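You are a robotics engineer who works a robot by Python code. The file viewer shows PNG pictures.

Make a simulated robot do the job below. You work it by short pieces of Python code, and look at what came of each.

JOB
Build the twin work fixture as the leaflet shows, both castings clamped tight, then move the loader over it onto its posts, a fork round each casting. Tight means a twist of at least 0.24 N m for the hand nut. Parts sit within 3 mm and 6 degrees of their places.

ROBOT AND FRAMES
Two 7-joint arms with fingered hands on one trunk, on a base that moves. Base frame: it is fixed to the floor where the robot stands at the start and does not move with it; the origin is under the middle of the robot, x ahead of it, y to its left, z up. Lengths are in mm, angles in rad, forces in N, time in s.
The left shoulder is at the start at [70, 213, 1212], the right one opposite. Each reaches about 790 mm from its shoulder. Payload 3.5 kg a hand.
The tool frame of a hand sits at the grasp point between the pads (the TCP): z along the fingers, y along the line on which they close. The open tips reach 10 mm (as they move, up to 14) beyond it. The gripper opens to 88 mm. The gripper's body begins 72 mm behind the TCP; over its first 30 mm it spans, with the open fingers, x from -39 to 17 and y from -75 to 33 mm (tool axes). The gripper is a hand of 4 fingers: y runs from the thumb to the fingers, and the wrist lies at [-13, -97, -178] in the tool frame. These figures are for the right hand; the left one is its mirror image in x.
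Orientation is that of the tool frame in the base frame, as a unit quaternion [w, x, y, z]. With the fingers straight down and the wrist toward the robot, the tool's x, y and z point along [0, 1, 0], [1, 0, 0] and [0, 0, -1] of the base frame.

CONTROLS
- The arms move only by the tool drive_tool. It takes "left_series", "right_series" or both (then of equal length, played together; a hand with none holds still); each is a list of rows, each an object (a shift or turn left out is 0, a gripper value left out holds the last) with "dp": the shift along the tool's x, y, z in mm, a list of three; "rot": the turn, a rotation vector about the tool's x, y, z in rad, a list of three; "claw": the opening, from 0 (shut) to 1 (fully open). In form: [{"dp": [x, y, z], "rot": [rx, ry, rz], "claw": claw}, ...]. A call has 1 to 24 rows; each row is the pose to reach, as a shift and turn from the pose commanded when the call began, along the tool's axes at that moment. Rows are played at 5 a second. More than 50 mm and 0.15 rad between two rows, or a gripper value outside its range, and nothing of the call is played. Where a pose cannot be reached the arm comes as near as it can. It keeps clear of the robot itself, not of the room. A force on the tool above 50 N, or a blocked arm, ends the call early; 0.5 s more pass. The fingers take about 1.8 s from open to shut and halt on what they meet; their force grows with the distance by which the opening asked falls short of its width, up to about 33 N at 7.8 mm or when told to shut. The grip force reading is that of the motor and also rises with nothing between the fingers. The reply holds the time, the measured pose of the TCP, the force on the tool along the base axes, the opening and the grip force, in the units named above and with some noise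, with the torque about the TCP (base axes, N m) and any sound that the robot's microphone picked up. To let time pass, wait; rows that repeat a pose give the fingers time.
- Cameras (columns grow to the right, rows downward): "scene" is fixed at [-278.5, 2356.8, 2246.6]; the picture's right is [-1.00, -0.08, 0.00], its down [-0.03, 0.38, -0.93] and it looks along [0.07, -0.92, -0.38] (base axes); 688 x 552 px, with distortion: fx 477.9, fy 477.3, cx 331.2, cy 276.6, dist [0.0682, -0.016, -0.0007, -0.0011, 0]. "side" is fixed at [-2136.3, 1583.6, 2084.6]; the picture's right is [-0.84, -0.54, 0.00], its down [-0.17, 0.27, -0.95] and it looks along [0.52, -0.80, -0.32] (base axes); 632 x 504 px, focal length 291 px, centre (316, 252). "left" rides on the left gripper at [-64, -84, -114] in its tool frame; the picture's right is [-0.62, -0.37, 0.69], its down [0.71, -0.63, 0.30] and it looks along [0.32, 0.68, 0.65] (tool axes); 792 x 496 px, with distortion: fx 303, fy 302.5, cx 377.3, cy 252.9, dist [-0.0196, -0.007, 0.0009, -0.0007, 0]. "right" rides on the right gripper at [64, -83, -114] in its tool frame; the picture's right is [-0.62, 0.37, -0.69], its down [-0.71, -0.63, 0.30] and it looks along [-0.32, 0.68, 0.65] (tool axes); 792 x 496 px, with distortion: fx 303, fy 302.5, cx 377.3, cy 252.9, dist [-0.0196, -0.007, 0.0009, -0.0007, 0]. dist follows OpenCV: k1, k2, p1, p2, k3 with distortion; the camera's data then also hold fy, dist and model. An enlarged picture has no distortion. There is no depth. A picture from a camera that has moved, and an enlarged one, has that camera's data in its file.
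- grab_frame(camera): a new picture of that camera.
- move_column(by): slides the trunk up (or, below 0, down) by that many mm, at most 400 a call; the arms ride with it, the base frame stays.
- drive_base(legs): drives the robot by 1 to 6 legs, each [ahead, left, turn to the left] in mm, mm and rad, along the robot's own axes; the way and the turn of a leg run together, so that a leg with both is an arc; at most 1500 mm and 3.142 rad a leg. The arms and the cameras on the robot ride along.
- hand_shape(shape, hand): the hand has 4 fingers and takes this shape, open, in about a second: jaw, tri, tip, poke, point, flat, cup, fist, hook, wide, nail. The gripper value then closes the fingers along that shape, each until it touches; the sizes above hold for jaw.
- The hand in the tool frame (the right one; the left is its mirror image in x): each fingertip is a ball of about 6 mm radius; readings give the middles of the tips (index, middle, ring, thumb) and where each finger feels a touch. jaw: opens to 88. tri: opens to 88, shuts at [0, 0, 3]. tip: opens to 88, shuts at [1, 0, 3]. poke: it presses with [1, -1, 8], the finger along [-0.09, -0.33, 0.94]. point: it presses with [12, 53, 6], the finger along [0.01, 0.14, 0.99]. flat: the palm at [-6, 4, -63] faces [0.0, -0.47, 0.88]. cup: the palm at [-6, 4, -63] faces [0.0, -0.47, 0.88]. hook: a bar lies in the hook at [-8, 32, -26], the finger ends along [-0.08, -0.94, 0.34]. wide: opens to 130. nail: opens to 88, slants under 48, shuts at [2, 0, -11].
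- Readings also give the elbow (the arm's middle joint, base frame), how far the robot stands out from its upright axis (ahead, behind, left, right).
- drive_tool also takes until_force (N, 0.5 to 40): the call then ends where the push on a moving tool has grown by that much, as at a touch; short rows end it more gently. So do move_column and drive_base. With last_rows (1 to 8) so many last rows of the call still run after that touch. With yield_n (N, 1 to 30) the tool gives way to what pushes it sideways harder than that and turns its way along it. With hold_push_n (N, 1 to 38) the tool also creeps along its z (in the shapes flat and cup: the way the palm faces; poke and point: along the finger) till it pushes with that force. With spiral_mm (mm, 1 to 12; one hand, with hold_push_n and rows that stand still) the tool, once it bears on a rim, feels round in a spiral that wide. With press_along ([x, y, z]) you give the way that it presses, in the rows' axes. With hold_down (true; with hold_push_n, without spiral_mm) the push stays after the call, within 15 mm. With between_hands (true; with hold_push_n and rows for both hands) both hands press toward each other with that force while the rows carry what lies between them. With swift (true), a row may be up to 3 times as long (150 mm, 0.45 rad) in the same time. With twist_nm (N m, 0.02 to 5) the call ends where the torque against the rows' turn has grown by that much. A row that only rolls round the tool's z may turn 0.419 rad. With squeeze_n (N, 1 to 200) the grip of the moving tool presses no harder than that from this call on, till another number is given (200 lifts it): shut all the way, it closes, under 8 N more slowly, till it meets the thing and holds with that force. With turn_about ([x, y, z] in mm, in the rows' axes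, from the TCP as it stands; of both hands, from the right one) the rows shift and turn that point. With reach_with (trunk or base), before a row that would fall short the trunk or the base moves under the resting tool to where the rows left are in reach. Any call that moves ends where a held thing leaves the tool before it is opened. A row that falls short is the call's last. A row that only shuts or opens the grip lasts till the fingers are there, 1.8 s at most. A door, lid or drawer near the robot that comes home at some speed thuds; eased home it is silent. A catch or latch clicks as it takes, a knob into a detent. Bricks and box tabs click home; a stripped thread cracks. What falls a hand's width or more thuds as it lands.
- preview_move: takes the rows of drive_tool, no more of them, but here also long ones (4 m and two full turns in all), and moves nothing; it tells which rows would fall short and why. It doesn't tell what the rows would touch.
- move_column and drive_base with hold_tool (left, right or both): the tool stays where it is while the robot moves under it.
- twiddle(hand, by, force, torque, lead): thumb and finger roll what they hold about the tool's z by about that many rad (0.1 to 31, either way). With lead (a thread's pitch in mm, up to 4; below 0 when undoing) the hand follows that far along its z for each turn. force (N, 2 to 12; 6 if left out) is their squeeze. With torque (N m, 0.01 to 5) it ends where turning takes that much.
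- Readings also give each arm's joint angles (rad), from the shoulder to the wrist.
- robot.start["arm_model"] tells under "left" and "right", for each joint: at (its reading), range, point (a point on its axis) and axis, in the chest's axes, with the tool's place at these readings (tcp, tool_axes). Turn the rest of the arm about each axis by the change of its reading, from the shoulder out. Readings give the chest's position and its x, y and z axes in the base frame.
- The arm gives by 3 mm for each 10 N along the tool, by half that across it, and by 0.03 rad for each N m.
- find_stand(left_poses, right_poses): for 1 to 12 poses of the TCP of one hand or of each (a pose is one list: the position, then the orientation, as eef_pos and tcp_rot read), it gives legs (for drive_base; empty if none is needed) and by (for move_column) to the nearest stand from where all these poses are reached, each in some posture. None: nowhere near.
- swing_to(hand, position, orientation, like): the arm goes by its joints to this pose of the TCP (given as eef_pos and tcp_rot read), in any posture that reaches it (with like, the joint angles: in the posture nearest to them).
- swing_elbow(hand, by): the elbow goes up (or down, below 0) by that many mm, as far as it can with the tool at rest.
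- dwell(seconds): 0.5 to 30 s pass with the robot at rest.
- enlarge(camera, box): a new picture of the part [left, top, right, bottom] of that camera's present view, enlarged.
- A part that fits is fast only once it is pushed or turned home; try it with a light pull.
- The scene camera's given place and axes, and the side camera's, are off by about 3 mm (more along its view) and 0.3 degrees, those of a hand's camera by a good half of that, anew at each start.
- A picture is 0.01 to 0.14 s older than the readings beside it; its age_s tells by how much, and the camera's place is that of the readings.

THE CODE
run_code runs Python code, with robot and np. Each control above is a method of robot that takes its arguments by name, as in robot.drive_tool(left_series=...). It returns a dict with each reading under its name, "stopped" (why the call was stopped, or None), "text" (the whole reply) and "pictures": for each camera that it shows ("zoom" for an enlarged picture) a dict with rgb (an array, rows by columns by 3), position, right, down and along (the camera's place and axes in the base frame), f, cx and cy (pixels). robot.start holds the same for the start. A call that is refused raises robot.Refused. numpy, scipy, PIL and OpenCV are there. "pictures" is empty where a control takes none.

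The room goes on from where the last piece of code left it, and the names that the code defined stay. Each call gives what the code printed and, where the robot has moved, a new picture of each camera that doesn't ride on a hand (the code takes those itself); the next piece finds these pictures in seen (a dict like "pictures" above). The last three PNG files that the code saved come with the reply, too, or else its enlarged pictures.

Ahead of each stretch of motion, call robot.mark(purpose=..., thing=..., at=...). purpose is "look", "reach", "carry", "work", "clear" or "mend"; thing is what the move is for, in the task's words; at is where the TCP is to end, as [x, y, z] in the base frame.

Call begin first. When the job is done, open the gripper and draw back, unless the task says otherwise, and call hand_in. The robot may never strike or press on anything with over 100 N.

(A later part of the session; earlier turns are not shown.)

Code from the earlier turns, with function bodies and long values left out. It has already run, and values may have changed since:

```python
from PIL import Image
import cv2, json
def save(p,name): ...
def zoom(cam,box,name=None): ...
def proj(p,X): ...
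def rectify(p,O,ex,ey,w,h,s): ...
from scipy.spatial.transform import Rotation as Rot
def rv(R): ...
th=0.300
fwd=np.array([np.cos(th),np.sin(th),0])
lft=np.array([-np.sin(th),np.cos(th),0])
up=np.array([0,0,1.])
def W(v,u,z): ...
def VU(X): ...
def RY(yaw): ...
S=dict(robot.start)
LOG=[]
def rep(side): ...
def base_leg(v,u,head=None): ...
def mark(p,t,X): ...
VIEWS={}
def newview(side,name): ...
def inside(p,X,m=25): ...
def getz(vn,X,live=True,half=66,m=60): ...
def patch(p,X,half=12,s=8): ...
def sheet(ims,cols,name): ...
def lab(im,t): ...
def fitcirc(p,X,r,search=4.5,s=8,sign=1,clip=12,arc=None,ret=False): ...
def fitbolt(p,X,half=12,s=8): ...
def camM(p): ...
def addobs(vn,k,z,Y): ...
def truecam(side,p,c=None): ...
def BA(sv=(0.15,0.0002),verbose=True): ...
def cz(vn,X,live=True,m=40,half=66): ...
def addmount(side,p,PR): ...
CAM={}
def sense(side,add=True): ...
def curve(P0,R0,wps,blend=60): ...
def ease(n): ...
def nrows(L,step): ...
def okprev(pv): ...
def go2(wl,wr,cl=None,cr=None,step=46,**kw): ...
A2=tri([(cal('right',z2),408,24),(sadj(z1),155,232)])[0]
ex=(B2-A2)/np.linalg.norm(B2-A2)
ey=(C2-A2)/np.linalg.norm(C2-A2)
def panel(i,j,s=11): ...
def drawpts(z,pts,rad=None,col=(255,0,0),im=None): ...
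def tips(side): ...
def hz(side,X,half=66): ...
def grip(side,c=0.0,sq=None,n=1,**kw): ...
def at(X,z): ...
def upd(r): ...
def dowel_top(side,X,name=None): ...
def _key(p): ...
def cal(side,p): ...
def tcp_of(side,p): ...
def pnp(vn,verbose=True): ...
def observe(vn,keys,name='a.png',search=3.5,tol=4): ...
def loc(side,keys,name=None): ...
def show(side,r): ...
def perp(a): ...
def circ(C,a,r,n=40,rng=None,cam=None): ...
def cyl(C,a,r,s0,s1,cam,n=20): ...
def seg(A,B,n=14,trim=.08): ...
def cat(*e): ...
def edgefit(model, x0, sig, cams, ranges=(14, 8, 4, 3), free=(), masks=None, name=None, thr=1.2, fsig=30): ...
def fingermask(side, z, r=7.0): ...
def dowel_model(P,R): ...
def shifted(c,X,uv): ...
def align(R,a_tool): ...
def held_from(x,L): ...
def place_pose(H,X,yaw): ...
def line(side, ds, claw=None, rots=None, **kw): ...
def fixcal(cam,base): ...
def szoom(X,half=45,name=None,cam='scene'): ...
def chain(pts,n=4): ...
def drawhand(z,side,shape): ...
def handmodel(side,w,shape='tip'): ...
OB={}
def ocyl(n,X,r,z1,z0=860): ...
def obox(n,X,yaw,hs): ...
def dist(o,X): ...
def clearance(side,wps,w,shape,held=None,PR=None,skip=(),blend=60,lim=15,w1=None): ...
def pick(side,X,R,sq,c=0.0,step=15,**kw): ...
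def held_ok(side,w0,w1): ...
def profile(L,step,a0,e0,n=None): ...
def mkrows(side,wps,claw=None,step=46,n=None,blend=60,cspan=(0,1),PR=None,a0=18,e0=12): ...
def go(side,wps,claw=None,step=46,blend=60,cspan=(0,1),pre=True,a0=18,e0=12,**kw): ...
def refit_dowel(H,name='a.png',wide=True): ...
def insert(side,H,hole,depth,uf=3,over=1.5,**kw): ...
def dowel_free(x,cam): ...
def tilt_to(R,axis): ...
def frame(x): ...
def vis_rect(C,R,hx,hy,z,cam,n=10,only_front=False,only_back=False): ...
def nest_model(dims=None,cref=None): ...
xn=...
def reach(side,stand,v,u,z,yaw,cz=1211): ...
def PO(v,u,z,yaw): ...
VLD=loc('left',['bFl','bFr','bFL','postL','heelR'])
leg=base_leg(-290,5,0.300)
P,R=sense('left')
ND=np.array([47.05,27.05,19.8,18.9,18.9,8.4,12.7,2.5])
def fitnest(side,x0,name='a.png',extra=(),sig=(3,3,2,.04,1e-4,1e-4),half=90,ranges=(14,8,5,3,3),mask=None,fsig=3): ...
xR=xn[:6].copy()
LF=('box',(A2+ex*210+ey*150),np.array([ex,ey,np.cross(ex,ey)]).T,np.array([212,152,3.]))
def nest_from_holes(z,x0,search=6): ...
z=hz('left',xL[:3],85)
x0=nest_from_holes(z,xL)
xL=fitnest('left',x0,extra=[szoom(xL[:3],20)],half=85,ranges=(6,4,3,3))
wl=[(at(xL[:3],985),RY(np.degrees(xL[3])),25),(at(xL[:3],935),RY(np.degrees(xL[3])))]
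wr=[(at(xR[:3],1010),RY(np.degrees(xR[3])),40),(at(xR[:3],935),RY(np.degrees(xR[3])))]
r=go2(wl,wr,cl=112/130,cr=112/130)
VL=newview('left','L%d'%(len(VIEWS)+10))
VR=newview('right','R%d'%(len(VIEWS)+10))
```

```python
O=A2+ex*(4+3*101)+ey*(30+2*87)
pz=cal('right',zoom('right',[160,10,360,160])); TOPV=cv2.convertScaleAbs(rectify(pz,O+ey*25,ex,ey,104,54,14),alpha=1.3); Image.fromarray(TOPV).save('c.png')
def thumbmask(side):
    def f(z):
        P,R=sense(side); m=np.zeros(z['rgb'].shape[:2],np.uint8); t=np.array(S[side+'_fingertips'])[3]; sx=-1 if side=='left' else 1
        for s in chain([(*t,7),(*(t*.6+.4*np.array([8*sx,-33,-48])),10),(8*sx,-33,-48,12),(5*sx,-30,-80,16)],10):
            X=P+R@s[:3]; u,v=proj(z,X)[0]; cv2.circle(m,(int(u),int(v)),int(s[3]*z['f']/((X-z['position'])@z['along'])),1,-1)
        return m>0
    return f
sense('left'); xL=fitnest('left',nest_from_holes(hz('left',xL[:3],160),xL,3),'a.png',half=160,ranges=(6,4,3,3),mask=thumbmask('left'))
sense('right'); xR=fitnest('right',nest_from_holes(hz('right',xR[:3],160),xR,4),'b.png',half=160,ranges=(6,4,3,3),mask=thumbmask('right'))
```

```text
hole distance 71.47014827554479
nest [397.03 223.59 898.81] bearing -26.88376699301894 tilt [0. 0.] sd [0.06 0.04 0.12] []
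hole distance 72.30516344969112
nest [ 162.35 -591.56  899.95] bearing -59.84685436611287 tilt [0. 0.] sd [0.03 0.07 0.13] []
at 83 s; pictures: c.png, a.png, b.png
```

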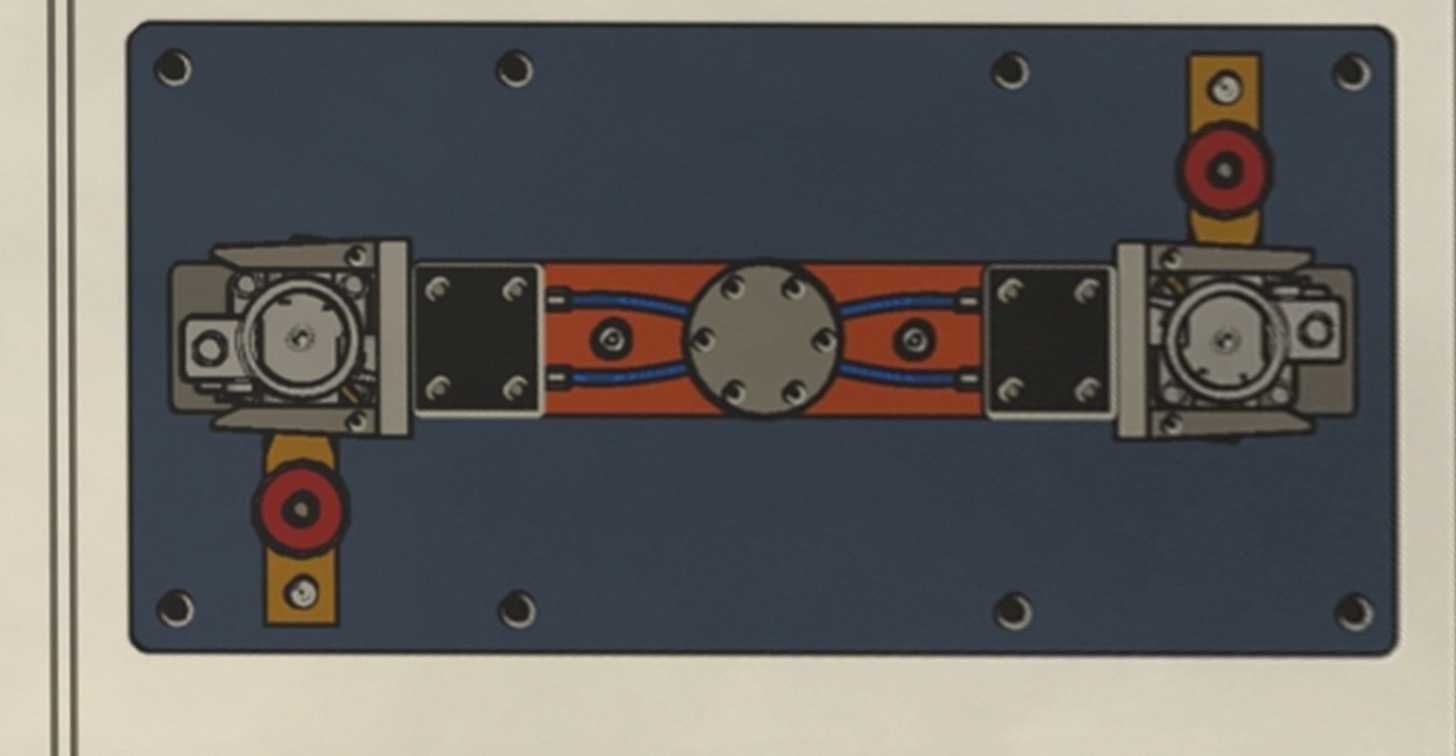

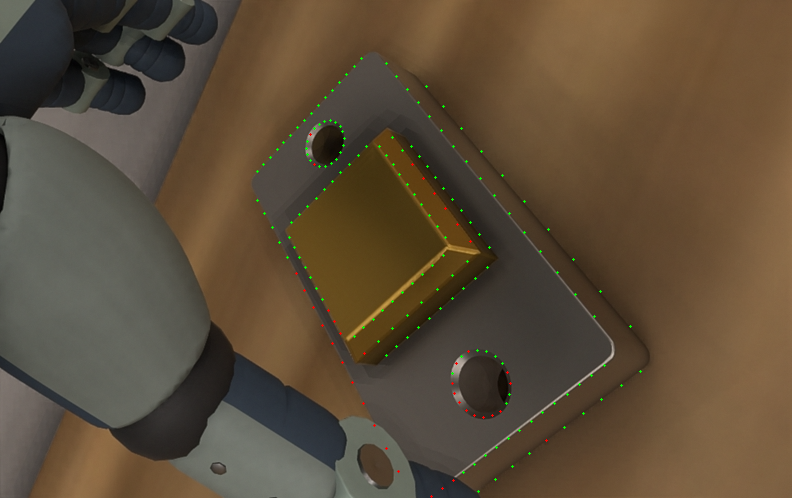

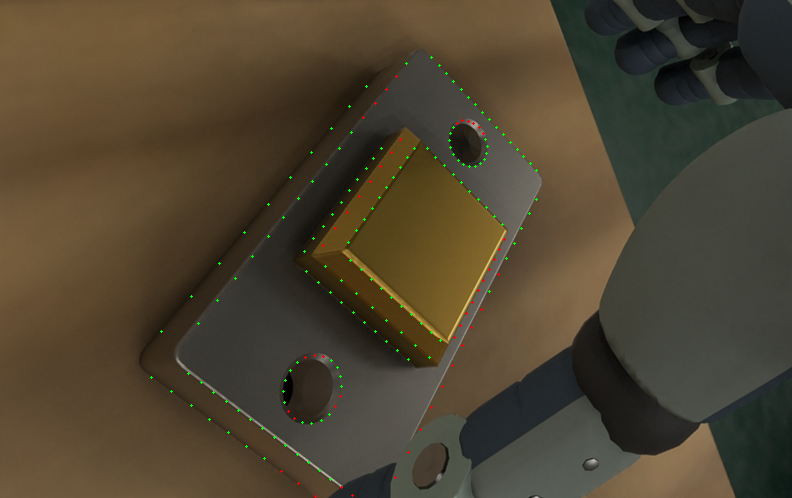

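```python
def both(a,b,**kw):
    r=upd(robot.drive_tool(left_series=a,right_series=b,**kw)); show('left',r); show('right',r); return r
RL=RY(np.degrees(xL[3])); RR=RY(np.degrees(xR[3]))
PL=xL[:3]-RL@np.array([4,0,-8.5]); PR_=xR[:3]-RR@np.array([-4,0,-8.5])
a=mkrows('left',[(PL,RL)],claw=106/130,step=16,n=4,e0=7); b=mkrows('right',[(PR_,RR)],claw=106/130,step=16,n=4,e0=7)
a.append(dict(a[-1],claw=0.0)); b.append(dict(b[-1],claw=0.0))
mark('reach','nest',PL)
r=both(a,b,squeeze_n=30)
print(S['left_fingertips'],S['right_fingertips'])
_=szoom(PL+[0,0,20],22,'a.png'); sense('right'); save(CAM['right'],'b.png')
```

```text
left vuz [394.64 220.98 891.73] yaw -27.1 tilt [-0.07 -0.15] F [-0.28 -0.23  3.9 ] M [-0.03, 0.19, -0.15] w 83.4 gf 30.2 stop: None t 85.3
    left_touch : [[-5.4, 47.1, -7.7], [8.9, 47.6, 2.4], [23.0, 46.8, -0.9], [-1.3, -47.4, -6.8]]
right vuz [ 165.42 -586.93  892.3 ] yaw -59.6 tilt [-0.17  0.13] F [ 0.68 -0.52  1.8 ] M [0.06, 0.04, 0.15] w 96.3 gf 30.3 stop: None t 85.3
    right_touch : [[4.4, 47.3, -5.1], [-8.2, 47.5, 3.6], [-23.0, 47.6, -1.4], [-0.2, -45.7, -6.0]]
[[-5.6, 51.7, 1.0], [8.8, 51.2, 2.6], [22.6, 51.0, -0.3], [0.1, -50.4, 1.0]] [[5.3, 52.6, -0.8], [-9.6, 50.6, 2.6], [-23.1, 51.6, -0.6], [0.1, -49.7, 1.1]]
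at 85 s; pictures: scene, side, a.png, b.png
```

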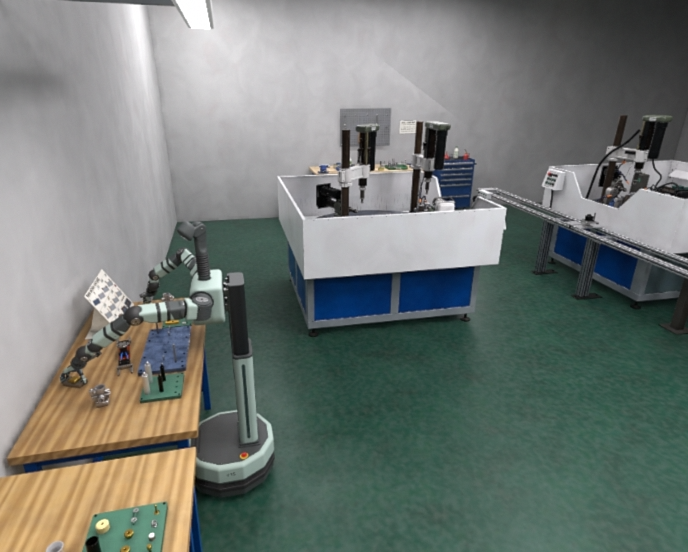

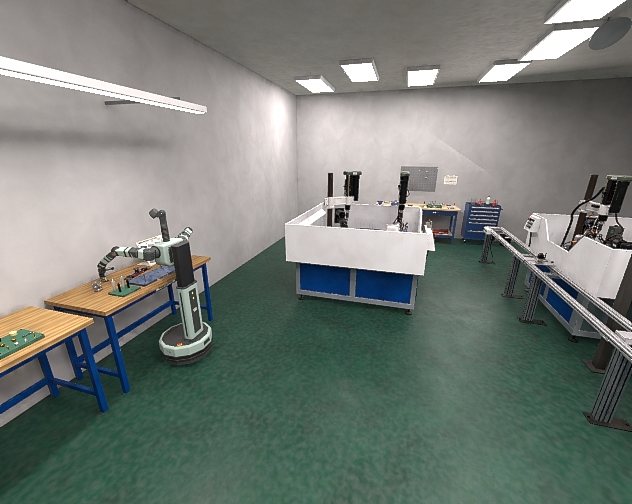

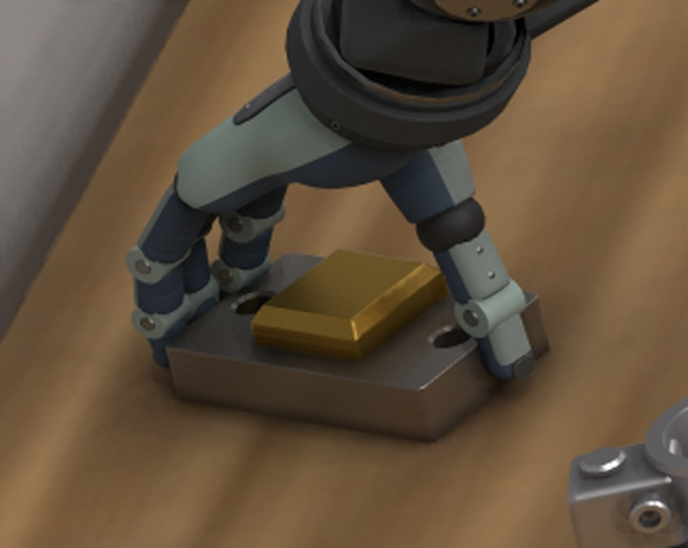

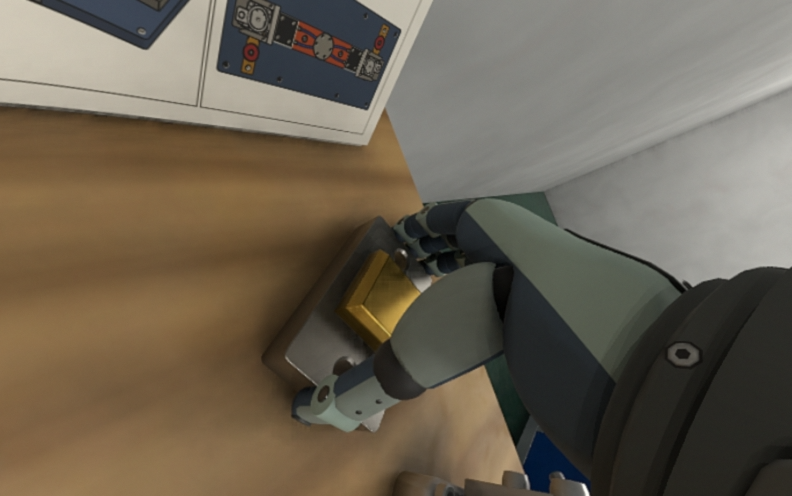

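```python
mark('carry','nest',W(4,167,914))
rows=[{'dp':[0,0,-z]} for z in(3,8,15,22)]
r=both(rows,rows)
def nest_in_tool(side,xt=None,name='a.png',ranges=(10,6,4,3),extra=True,sig=(1.5,1.5,1.5,.02,.03,.03),full=False):
    P,R=sense(side)
    if xt is None: xt=(np.array([4 if side=='left' else -4,0,-7.5]),np.array([[0,1,0],[1,0,0],[0,0,-1.]]))
    C=P+R@xt[0]; Rn=R@xt[1]; zax=Rn[:,2]; tl=np.cross(up,zax); R0_=Rot.from_rotvec(-tl).as_matrix()@Rn
    x0=np.array([*C,np.arctan2(R0_[1,0],R0_[0,0])-th,tl[0],tl[1]])
    x=fitnest(side,x0,name,extra=[szoom(C,20)] if extra else [],sig=sig,half=200,ranges=ranges,mask=thumbmask(side))
    C,Rn=frame(x); out=(R.T@(C-P),R.T@Rn); print('in tool',out[0],'rot',np.degrees(rv(out[1]@np.array([[0,1,0],[1,0,0],[0,0,-1.]]).T))); return out
NL=nest_in_tool('left',name='a.png'); NR=nest_in_tool('right',name='b.png')
```

```text
left vuz [396.48 220.05 919.51] yaw -26.5 tilt [0.59 0.15] F [-1.62 -1.17  5.9 ] M [-0.02, 0.04, -0.03] w 11.0 gf 29.3 stop: stopped in row 4 (right hand): the held thing left the tool; the commanded pose is now the measured one t 87.2
    stopped in row 4 (right hand) : the held thing left the tool; the commanded pose is now the measured one
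right vuz [ 168.57 -588.22  921.76] yaw -60.0 tilt [ 0.98 -0.59] F [ 0.73 -0.33  4.  ] M [0.01, 0.04, 0.01] w 20.4 gf 5.9 stop: stopped in row 4 (right hand): the held thing left the tool; the commanded pose is now the measured one t 87.2
    right_touch : [None, None, None, [3.5, -10.0, 8.7]]
    stopped in row 4 (right hand) : the held thing left the tool; the commanded pose is now the measured one
nest [396.95 224.25 926.61] bearing -26.358072096674857 tilt [ 2.95 -2.34] sd [0.11 0.09 0.19] [ 0.68 -3.  ]
in tool [ 4.36 -1.15 -6.94] rot [-1.34  2.91 -0.17]
nest [ 164.65 -591.4   927.49] bearing -57.84922394816122 tilt [-3.6  -2.42] sd [0.08 0.2  0.24] [ 1.29 -0.27]
in tool [-5.    0.77 -5.83] rot [-3.18 -1.59 -2.1 ]
at 88 s; pictures: scene, side, a.png, b.png
```

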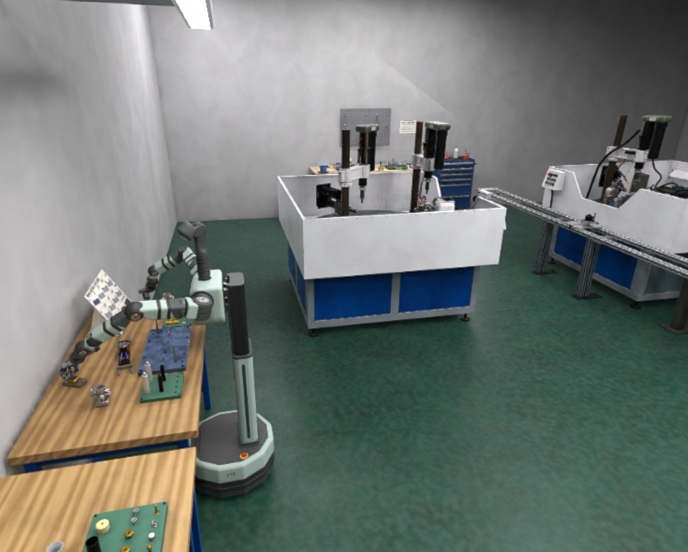

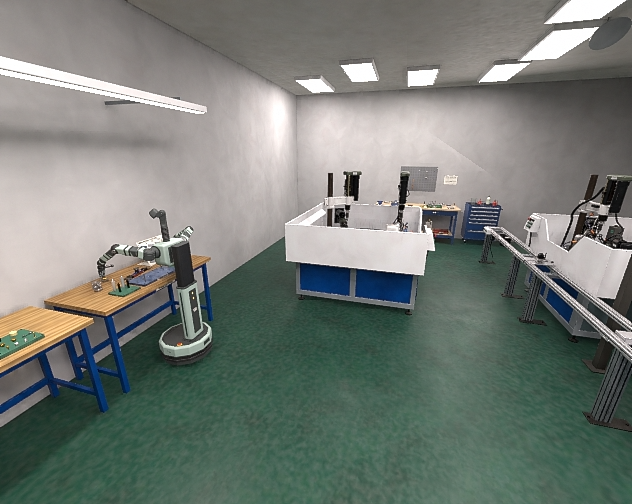

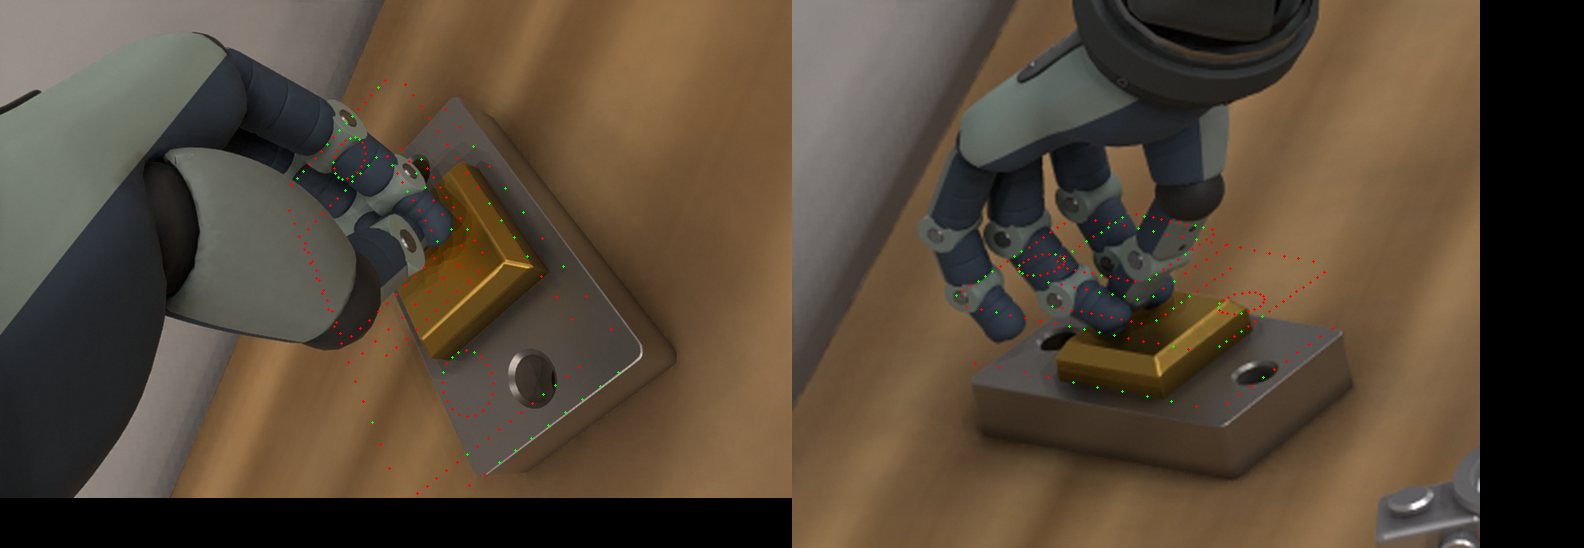

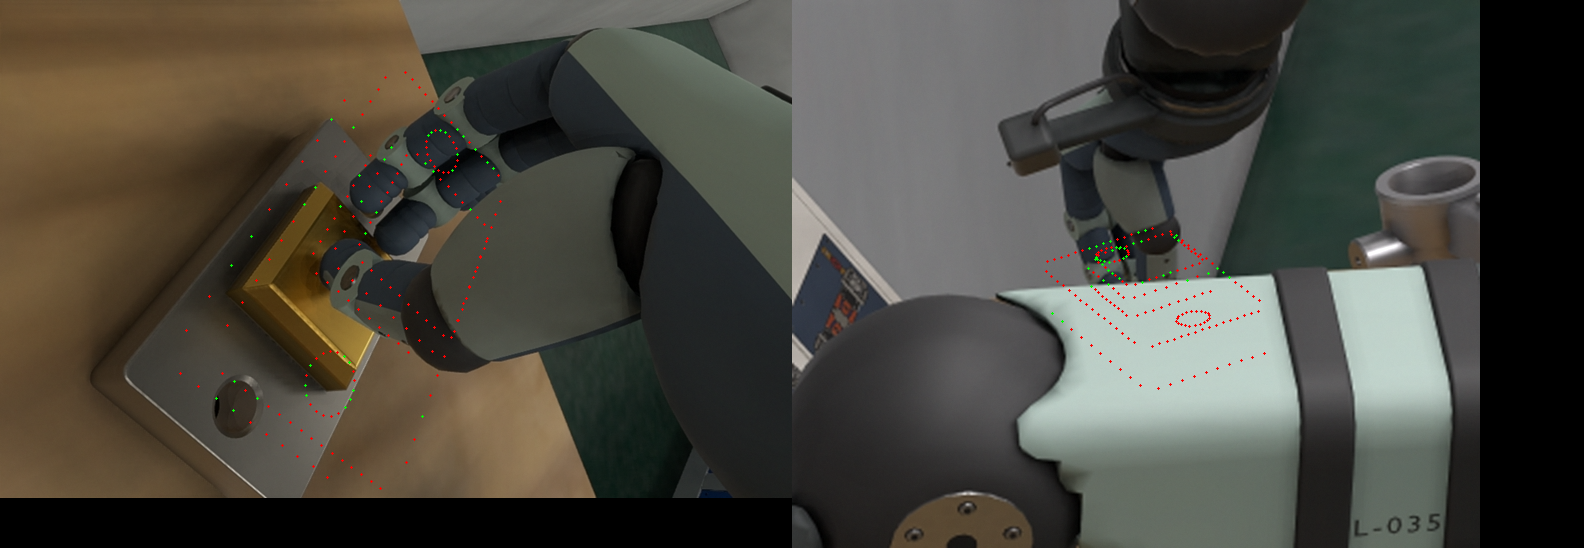

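```python
print(LOG[-1]['text'])
st=(-286,4.5)
for j in [('L pick63','left',397,224,893,63),('L pick63 up','left',397,224,940,63),('L place0','left',4,167,914,0),('L place180','left',4,167,914,179),('L place180 up','left',4,167,960,179),('R pick30','right',163,-591,893,30),('R pick-150','right',163,-591,893,-150),('R place0','right',1,-169,914,0),('R place0 up','right',1,-169,950,0),('R place180','right',1,-169,914,-179)]:
    print('%-14s'%j[0],[reach(j[1],s,*j[2:],cz=cz) for s,cz in((st,1211),(st,1270),((-260,4),1211),((-320,4),1211),((-380,4),1211),((-420,4),1211),((-450,4),1211))])
P,R=sense('left'); Xc=P+R@[0,-40,-90]; zs=szoom(Xc,20); zd=szoom(Xc,20,cam='side')
def flange(x,cam):
    a=R@np.array([0,-.605,-.796]); C=P+R@x[:3]
    return cat(circ(C,a,x[3],30,(-100,100),cam),circ(C+a*x[4],a,x[3],30,(-100,100),cam))
ims=[]
for z in(zs,zd):
    im=np.ascontiguousarray(cv2.convertScaleAbs(z['rgb'],alpha=1.8))
    for u in proj(z,flange(np.array([13,-52,-119,40,8]),z['position'])[0]): cv2.circle(im,(int(u[0]),int(u[1])),1,(255,255,0),-1)
    ims.append(im)
sheet(ims,2,'a.png')
```

```text
clock: 87.2
left_eef_pos: [1114.6, 473.9, 920.1]
left_tcp_rot: [0.0, 0.762, 0.648, 0.005]
left_wrist_force: [-1.2, -1.6, 5.9]
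left_moment: [-0.02, 0.04, -0.03]
left_grip_width: 11.0
left_finger_force: 29.3
left_shape: wide
left_fingertips: [[-5.2, 3.7, -0.4], [8.1, 6.0, 1.4], [22.4, 36.8, 1.7], [1.9, 3.1, -3.8]]
left_joint angles: [1.848, 0.271, 0.222, 1.012, -0.14, -0.323, -0.658]
left_elbow: [778.8, 438.7, 1263.2]
right_eef_pos: [1136.8, -367.0, 920.4]
right_tcp_rot: [0.006, 0.916, 0.4, 0.007]
right_wrist_force: [0.8, -0.1, 4.0]
right_moment: [0.01, 0.04, 0.01]
right_grip_width: 20.4
right_finger_force: 5.9
right_shape: wide
right_fingertips: [[5.8, 16.7, 3.3], [-10.0, 12.1, 3.0], [-22.5, 41.1, -0.4], [1.1, -8.1, 0.0]]
right_touch: [-, -, -, [3.5, -10.0, 8.7]]
right_joint angles: [2.306, 1.196, 0.318, 1.527, 0.834, 0.368, -0.286]
right_elbow: [834.5, -351.7, 1267.4]
left joints allow a turn about the tool's z of: [0.524, -1.396]
right joints allow a turn about the tool's z of: [1.047, -2.094]
trunk travel left (down, up): [-776.0, 64.0]
robot x, y, heading: [526.2, 65.6, 0.295]
stands out: [744.0, 265.0, 346.0, 654.0]
chest position: [530.7, 63.0, 1212.4]
chest axes: [[0.9559, 0.2937, -0.0027], [-0.2937, 0.9559, 0.0012], [0.003, -0.0004, 1.0]]
stopped in row 4 (right hand): the held thing left the tool; the commanded pose is now the measured one
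L pick63       ['0.16', '  - ', '0.20', '  - ', '  - ', '  - ', '  - ']
L pick63 up    ['0.15', '0.17', '0.23', '  - ', '  - ', '  - ', '  - ']
L place0       ['  - ', '  - ', '  - ', '  - ', '0.06', '0.20', '0.31']
L place180     ['0.06', '0.05', '0.08', '0.05', '0.04', '0.12', '0.23']
L place180 up  ['0.06', '0.06', '0.08', '0.06', '0.05', '0.15', '0.26']
R pick30       ['0.89', '0.68', '0.94', '0.67', '  - ', '  - ', '  - ']
R pick-150     ['0.28', '  - ', '0.44', '  - ', '  - ', '  - ', '  - ']
R place0       ['  - ', '  - ', '  - ', '  - ', '0.05', '0.19', '0.31']
R place0 up    ['  - ', '  - ', '  - ', '  - ', '  - ', '0.14', '0.26']
R place180     ['0.03', '0.11', '  - ', '0.15', '0.27', '0.23', '0.20']
at 88 s; pictures: a.png
```

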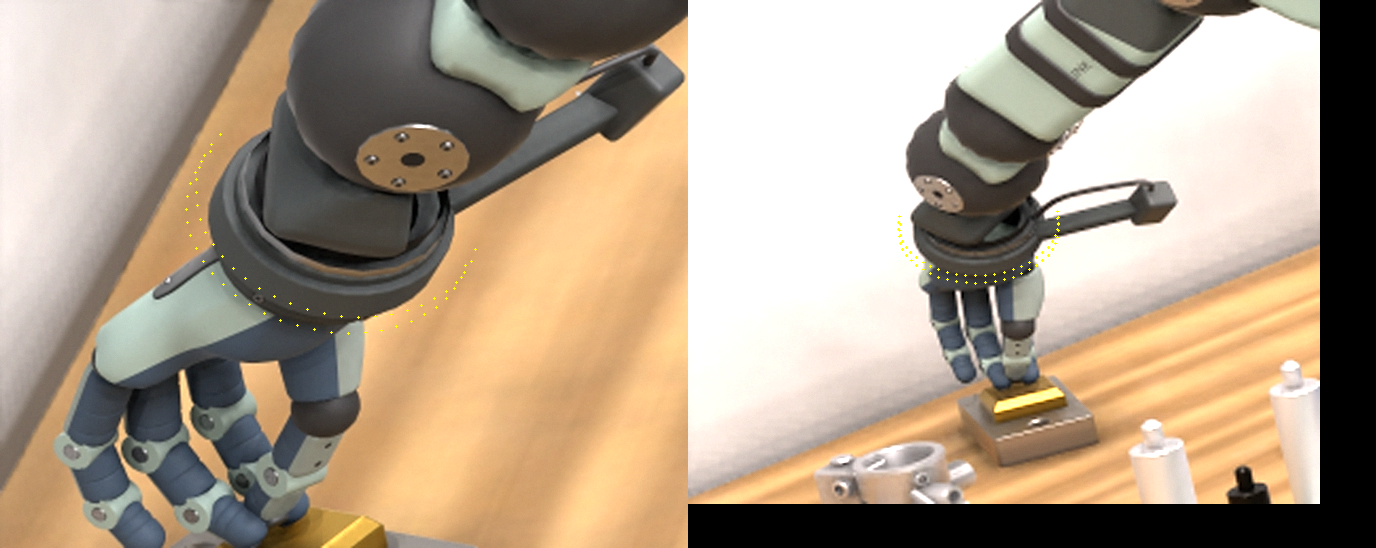

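```python
axl=np.array([0,.605,.796]); W0=np.array([13,-97,-178.])
ims=[]
for z in(zs,zd):
    im=np.ascontiguousarray(cv2.convertScaleAbs(z['rgb'],alpha=1.8))
    for s_,r_,col in((86,29,(255,0,0)),(79,33.5,(255,255,0)),(72,33.5,(0,255,0))):
        for u in proj(z,circ(P+R@(W0+axl*s_),R@axl,r_,60)[0]): cv2.circle(im,(int(u[0]),int(u[1])),1,col,-1)
        print(s_,r_,'lowest',W0+axl*s_+r_*np.array([0,-.796,.605]))
    ims.append(im)
sheet(ims,2,'a.png')
```

```text
86 29 lowest [ 13.   -68.05 -92.  ]
79 33.5 lowest [ 13.   -75.87 -94.85]
72 33.5 lowest [  13.    -80.11 -100.42]
86 29 lowest [ 13.   -68.05 -92.  ]
79 33.5 lowest [ 13.   -75.87 -94.85]
72 33.5 lowest [  13.    -80.11 -100.42]
at 88 s; pictures: a.png
```

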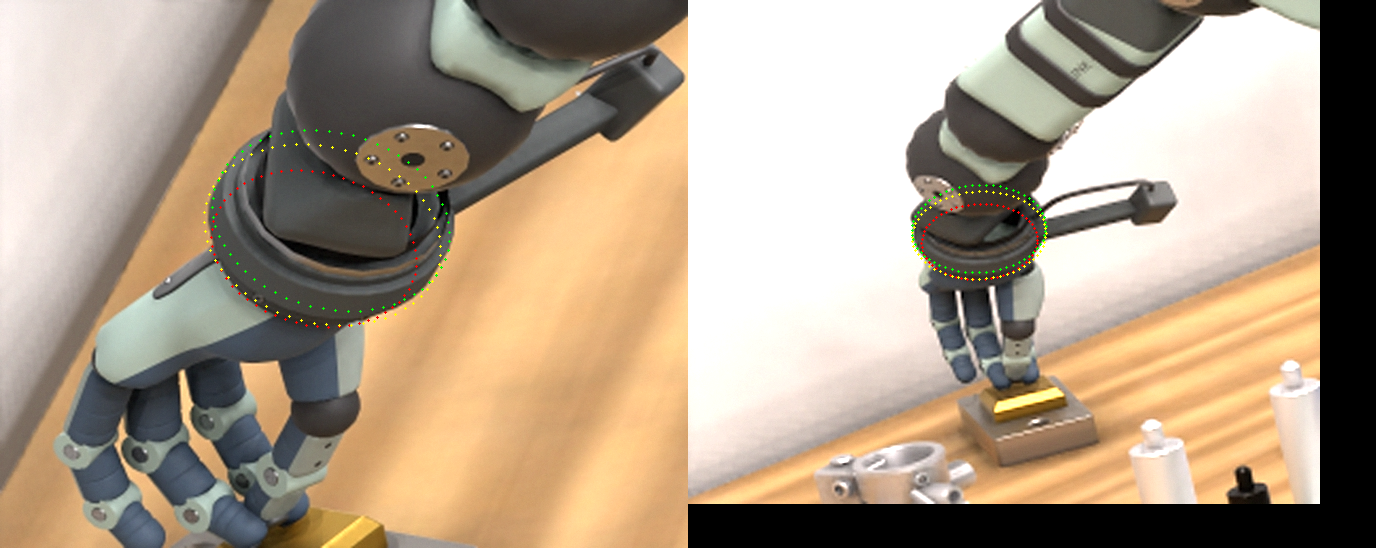

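```python
def handmask(side,shape='jaw',grow=2):
    def f(z):
        P,R=sense(side); m=np.zeros(z['rgb'].shape[:2],np.uint8); sx=-1 if side=='left' else 1; ft=np.array(S[side+'_fingertips']); t=ft[3]
        sp=chain([(*t,7),(*(t*.6+.4*np.array([8*sx,-33,-48])),10),(8*sx,-33,-48,12),(5*sx,-30,-80,16)],10)
        for k,xk in enumerate((6,-9,-24)): sp+=chain([(*ft[k],6),(xk*sx,22+ft[k][1]*.58,-33,9),(xk*sx,33,-62,10)],10)
        for s in sp:
            X=P+R@s[:3]; u,v=proj(z,X)[0]; cv2.circle(m,(int(u),int(v)),int((s[3]+grow)*z['f']/((X-z['position'])@z['along'])),1,-1)
        return m>0
    return f
xL=fitnest('left',xL,'a.png',half=200,ranges=(14,8,5,3),mask=handmask('left')); xR=fitnest('right',xR,'b.png',half=200,ranges=(14,8,5,3),mask=handmask('right'))
yl=np.degrees(xL[3])+90; yr=np.degrees(xR[3])+90
for side,x_,y_ in(('left',xL,yl),('right',xR,yr)):
    P,R=sense(side); wps=[(at(P,945),R,15),(at(x_[:3],948),RY(y_),15),(at(x_[:3],892),RY(y_))]
    pv=robot.preview_move(**{side+'_series':mkrows(side,wps)}); print(side,pv['text'][:900])
for s in[(-286,4.5),(-260,4),(-260,-40),(-250,-60),(-286,-60),(-240,-20)]:
    print(s,reach('left',s,397,224,893,63),reach('right',s,163,-591,893,30))
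```

```text
nest [397.41 221.95 900.01] bearing -27.250933014032093 tilt [0. 0.] sd [0.08 0.06 0.16] []
nest [ 162.83 -591.    898.21] bearing -60.113405582183276 tilt [0. 0.] sd [0.08 0.24 0.41] []
left every row is in reach
left fingertips at the last pose, as now bent (base frame): [[1119.0, 478.0, 888.0], [1107.0, 484.0, 888.0], [1097.0, 510.0, 889.0], [1113.0, 480.0, 892.0]]
right every row is in reach
right fingertips at the last pose, as now bent (base frame): [[1136.0, -358.0, 887.0], [1144.0, -369.0, 886.0], [1174.0, -358.0, 888.0], [1123.0, -377.0, 889.0]]
(-286, 4.5) 0.16 0.89
(-260, 4) 0.20 0.94
(-260, -40) 0.32 0.73
(-250, -60) 0.41 0.63
(-286, -60) 0.28 0.86
(-240, -20) 0.35 0.65
at 88 s; pictures: scene, side, a.png, b.png
```

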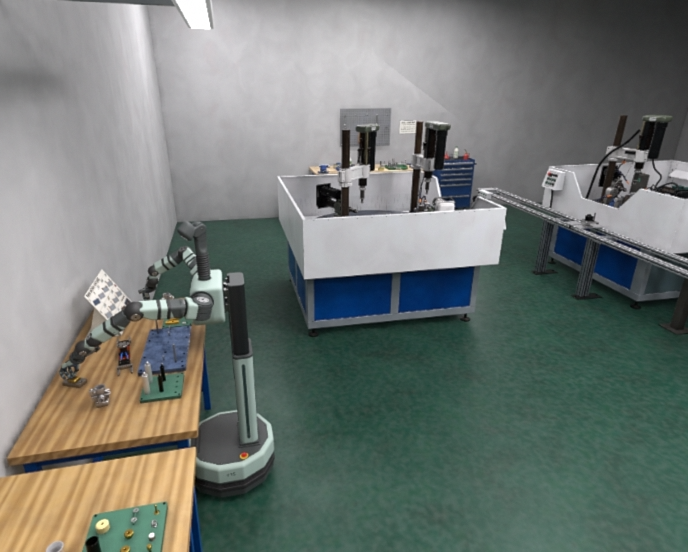

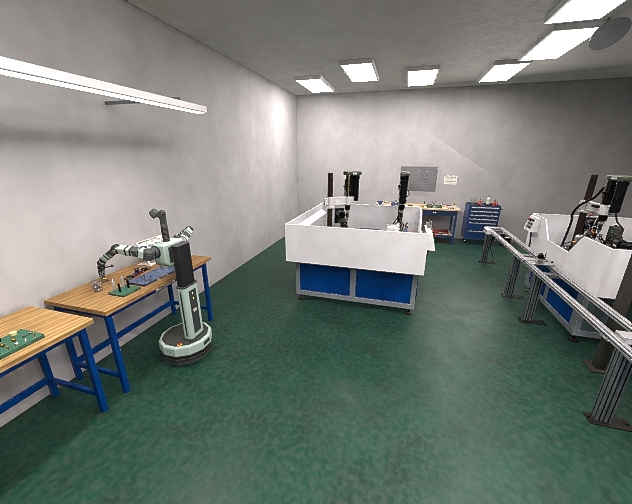

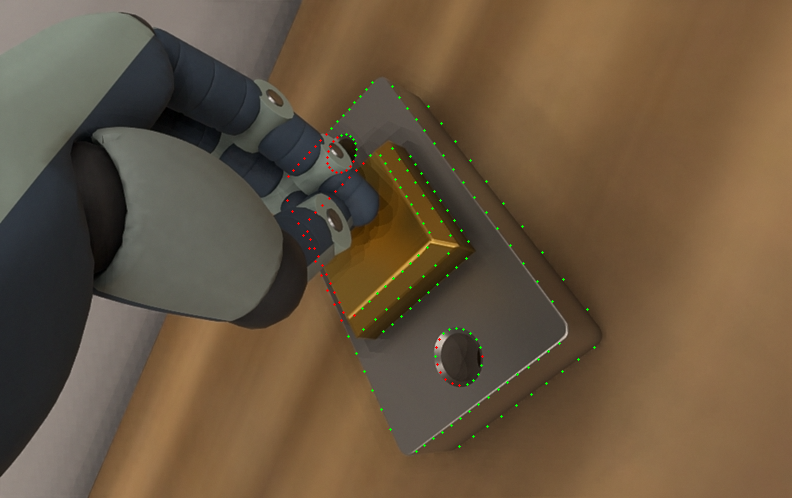

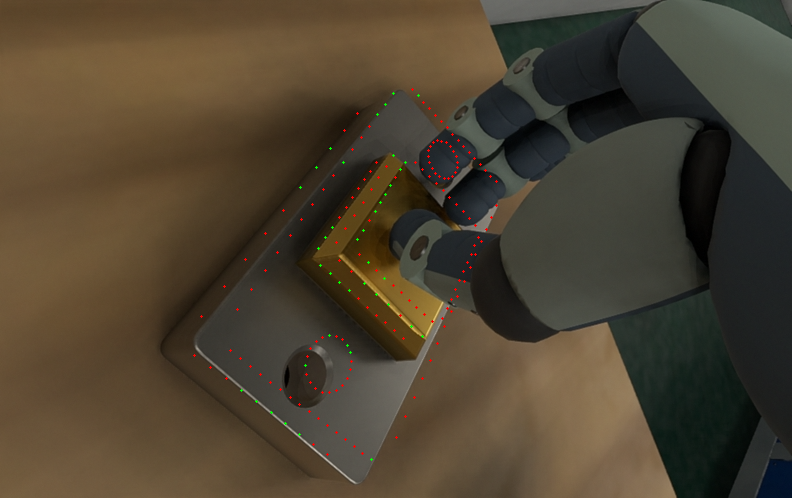

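```python
def handmodel(side,w,shape='tip'):
    h=w/2+5.5; sp=[]
    def fing(x,xk): return chain([(x,h,2.5,6),(x,h+max(1,13-h*.22),-12,7.5),(xk,21+h*.62,-33,8.5),(xk,33,-62,10)])
    def curl(x): return chain([(x-2,-4,-48,6),(x-2,6,-30,8),(x,31,-28,8.5),(x,31,-60,10)])
    sp+=fing({'tip':0,'nail':0,'tri':-7}.get(shape,-5),-6)
    sp+=curl(9) if shape in('tip','nail') else fing(8,9)
    sp+=curl(24) if shape in('tip','nail','tri') else fing(23,24)
    sp+=chain([(0,-h,2,6.5),(-3,-h-(9-h*.27),-15,9.5),(-6,-22-h*.25,-48,11),(-5,-28,-80,15)])
    for x in(-4,10,25): sp+=chain([(x,30,-65,12),(x,0,-86,13),(x*.8+3,-35,-105,17)],5)
    e2=np.array([0,.796,-.605])
    for s_,r_ in((81,25),(70,28)):
        for t in np.linspace(0,2*np.pi,24,endpoint=False): sp.append(np.array([*(W0+axl*s_+r_*(np.cos(t)*np.array([1,0,0])+np.sin(t)*e2)),6]))
    sp+=chain([(13,-66,-137,30),(13,-97,-178,40)],3)
    sp+=chain([(-20,-68,-138,9),(-68,-90,-122,15)],5)
    sp=np.array(sp)
    if side=='right': sp[:,0]*=-1
    return sp
xR[:3]=at(xR[:3]+(-fwd*np.cos(xR[3])-lft*np.sin(xR[3]))*4.5,899.7)
Pl,Rl=sense('left'); Pr,Rr=sense('right')
wl=[(at(Pl,942),Rl,12),(at(xL[:3],942),RY(yl),10),(at(xL[:3],930),RY(yl))]; wr=[(at(Pr,942),Rr,12),(at(xR[:3],942),RY(yr),10),(at(xR[:3],930),RY(yr))]
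assert clearance('left',wl+[(at(xL[:3],892),RY(yl))],72,'jaw',skip=('bench',))>5 and clearance('right',wr+[(at(xR[:3],892),RY(yr))],72,'jaw',skip=('bench',))>5
n=len(mkrows('left',wl,a0=12))
a=mkrows('left',wl,claw=72/130,n=n,cspan=(.1,.8),a0=12); b=mkrows('right',wr,claw=72/130,n=n,cspan=(.1,.8),a0=12)
assert okprev(robot.preview_move(left_series=a,right_series=b))
mark('mend','nest',at(xL[:3],893))
r=both(a,b); print(S['left_fingertips'],S['right_fingertips'],S['left_joint angles'],S['right_joint angles'])
sense('left'); xL=fitnest('left',nest_from_holes(hz('left',xL[:3],170),xL,3),'a.png',half=170,ranges=(12,8,5,3),mask=handmask('left'))
sense('right'); xR=fitnest('right',nest_from_holes(hz('right',xR[:3],170),xR,4),'b.png',half=170,ranges=(12,8,5,3),mask=handmask('right'))
```

```text
clearance {}
clearance {}
left vuz [397.72 220.91 922.23] yaw -26.6 tilt [0.58 0.25] F [-0.64  0.3   0.4 ] M [-0.02, -0.02, 0.03] w 0.0 gf 29.8 stop: stopped in row 1 (left hand): the held thing left the tool; the commanded pose is now the measured one t 88.4
    stopped in row 1 (left hand) : the held thing left the tool; the commanded pose is now the measured one
right vuz [ 170.61 -589.29  922.84] yaw -59.8 tilt [ 1.03 -0.58] F [ 0.91 -1.12  2.7 ] M [-0.01, -0.02, 0.04] w 17.7 gf 5.1 stop: stopped in row 1 (left hand): the held thing left the tool; the commanded pose is now the measured one t 88.4
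    right_touch : [None, [-7.7, 7.5, 9.1], None, [2.9, -12.1, 8.9]]
    stopped in row 1 (left hand) : the held thing left the tool; the commanded pose is now the measured one
[[-4.8, -4.7, -0.6], [9.6, -1.1, -0.5], [22.6, 15.7, 0.0], [0.8, 13.8, -6.3]] [[4.8, 13.9, 1.6], [-8.9, 10.1, 3.3], [-23.5, 37.1, 0.3], [0.4, -10.3, 1.2]] [1.857, 0.272, 0.218, 1.023, -0.14, -0.318, -0.66] [2.313, 1.199, 0.316, 1.529, 0.834, 0.368, -0.29]
hole distance 68.96500176083974
nest [398.32 222.76 900.04] bearing -27.4432632054343 tilt [0. 0.] sd [0.07 0.05 0.14] []
hole distance 73.3373647626103
nest [ 162.95 -585.99  900.22] bearing -62.88296340262177 tilt [0. 0.] sd [0.04 0.09 0.15] []
at 88 s; pictures: scene, side, a.png, b.png
```

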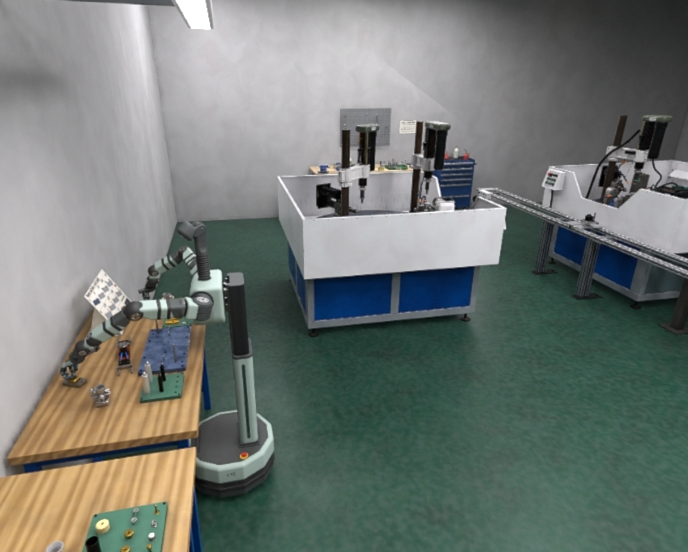

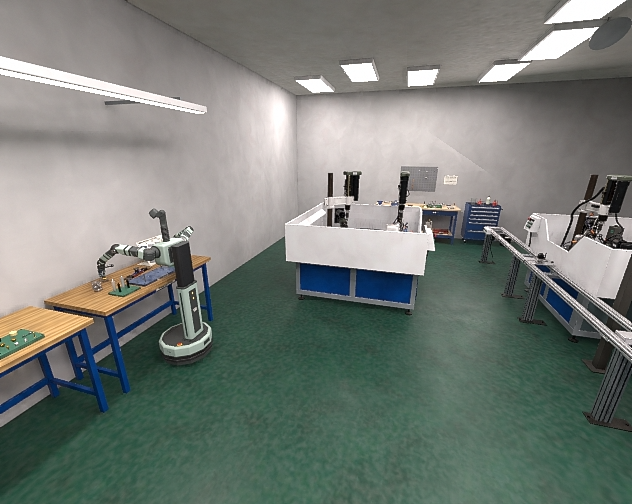

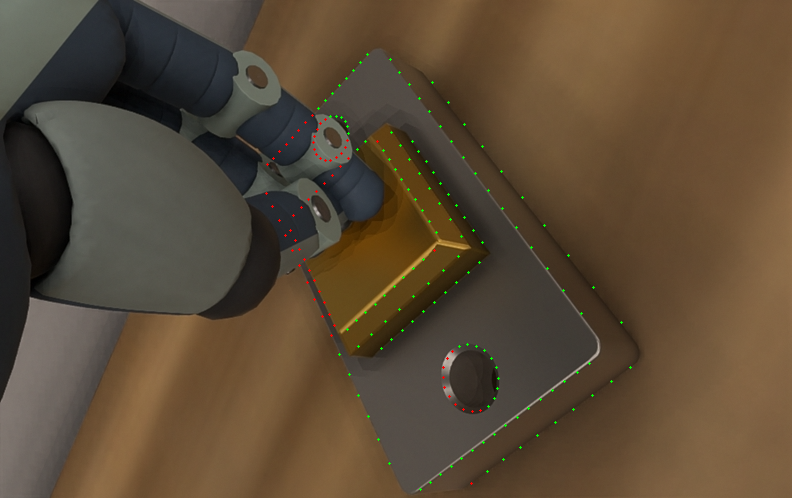

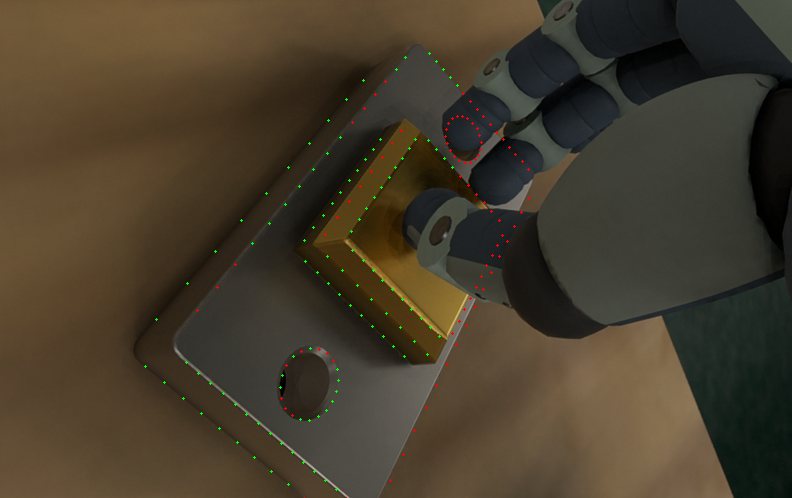

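```python
yl=np.degrees(xL[3])+90; yr=np.degrees(xR[3])+90
Pl,Rl=sense('left'); Pr,Rr=sense('right')
wl=[(at(Pl,942),Rl,12),(at(xL[:3],942),RY(yl),10),(at(xL[:3],930),RY(yl))]; wr=[(at(Pr,942),Rr,12),(at(xR[:3],942),RY(yr),10),(at(xR[:3],930),RY(yr))]
n=len(mkrows('left',wl,a0=12))
a=mkrows('left',wl,claw=72/130,n=n,cspan=(-.3,.7),a0=12); b=mkrows('right',wr,claw=72/130,n=n,cspan=(-.3,.7),a0=12)
assert okprev(robot.preview_move(left_series=a,right_series=b))
r=both(a,b); print(S['left_fingertips'],S['right_fingertips'],S['left_joint angles'],S['right_joint angles'])
assert r['stopped'] is None
sense('left'); xL=fitnest('left',nest_from_holes(hz('left',xL[:3],170),xL,3),'a.png',half=170,ranges=(12,8,5,3),mask=handmask('left'))
sense('right'); xR=fitnest('right',nest_from_holes(hz('right',xR[:3],170),xR,4),'b.png',half=170,ranges=(12,8,5,3),mask=handmask('right'))
```

```text
left vuz [399.64 223.35 927.85] yaw 62.5 tilt [-0.26 -0.3 ] F [-0.23 -1.08  0.4 ] M [0.0, 0.01, 0.01] w 72.3 gf 0.0 stop: None t 92.6
right vuz [ 162.2  -585.06  927.46] yaw 27.1 tilt [-0.22 -0.15] F [-0.24 -0.45 -0.6 ] M [-0.02, -0.02, 0.0] w 71.9 gf 0.0 stop: None t 92.6
[[-4.7, 42.8, 2.8], [10.0, 41.8, 3.1], [23.0, 42.1, 2.1], [0.3, -43.3, 2.7]] [[5.5, 42.5, 4.8], [-10.7, 42.3, 3.0], [-23.1, 42.7, -0.4], [1.0, -43.3, 2.1]] [1.548, -0.232, -0.08, 0.344, 0.867, -0.826, 0.572] [2.295, 1.306, 0.236, 1.098, 0.384, -0.747, -1.866]
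hole distance 71.01587317634585
nest [398.38 223.21 899.26] bearing -27.407520701758955 tilt [-0.  0.] sd [0.05 0.14 0.23] []
hole distance 71.78089578666906
nest [ 163.07 -583.08  899.24] bearing -62.85658132849663 tilt [0. 0.] sd [0.11 0.06 0.2 ] []
at 93 s; pictures: scene, side, a.png, b.png
```

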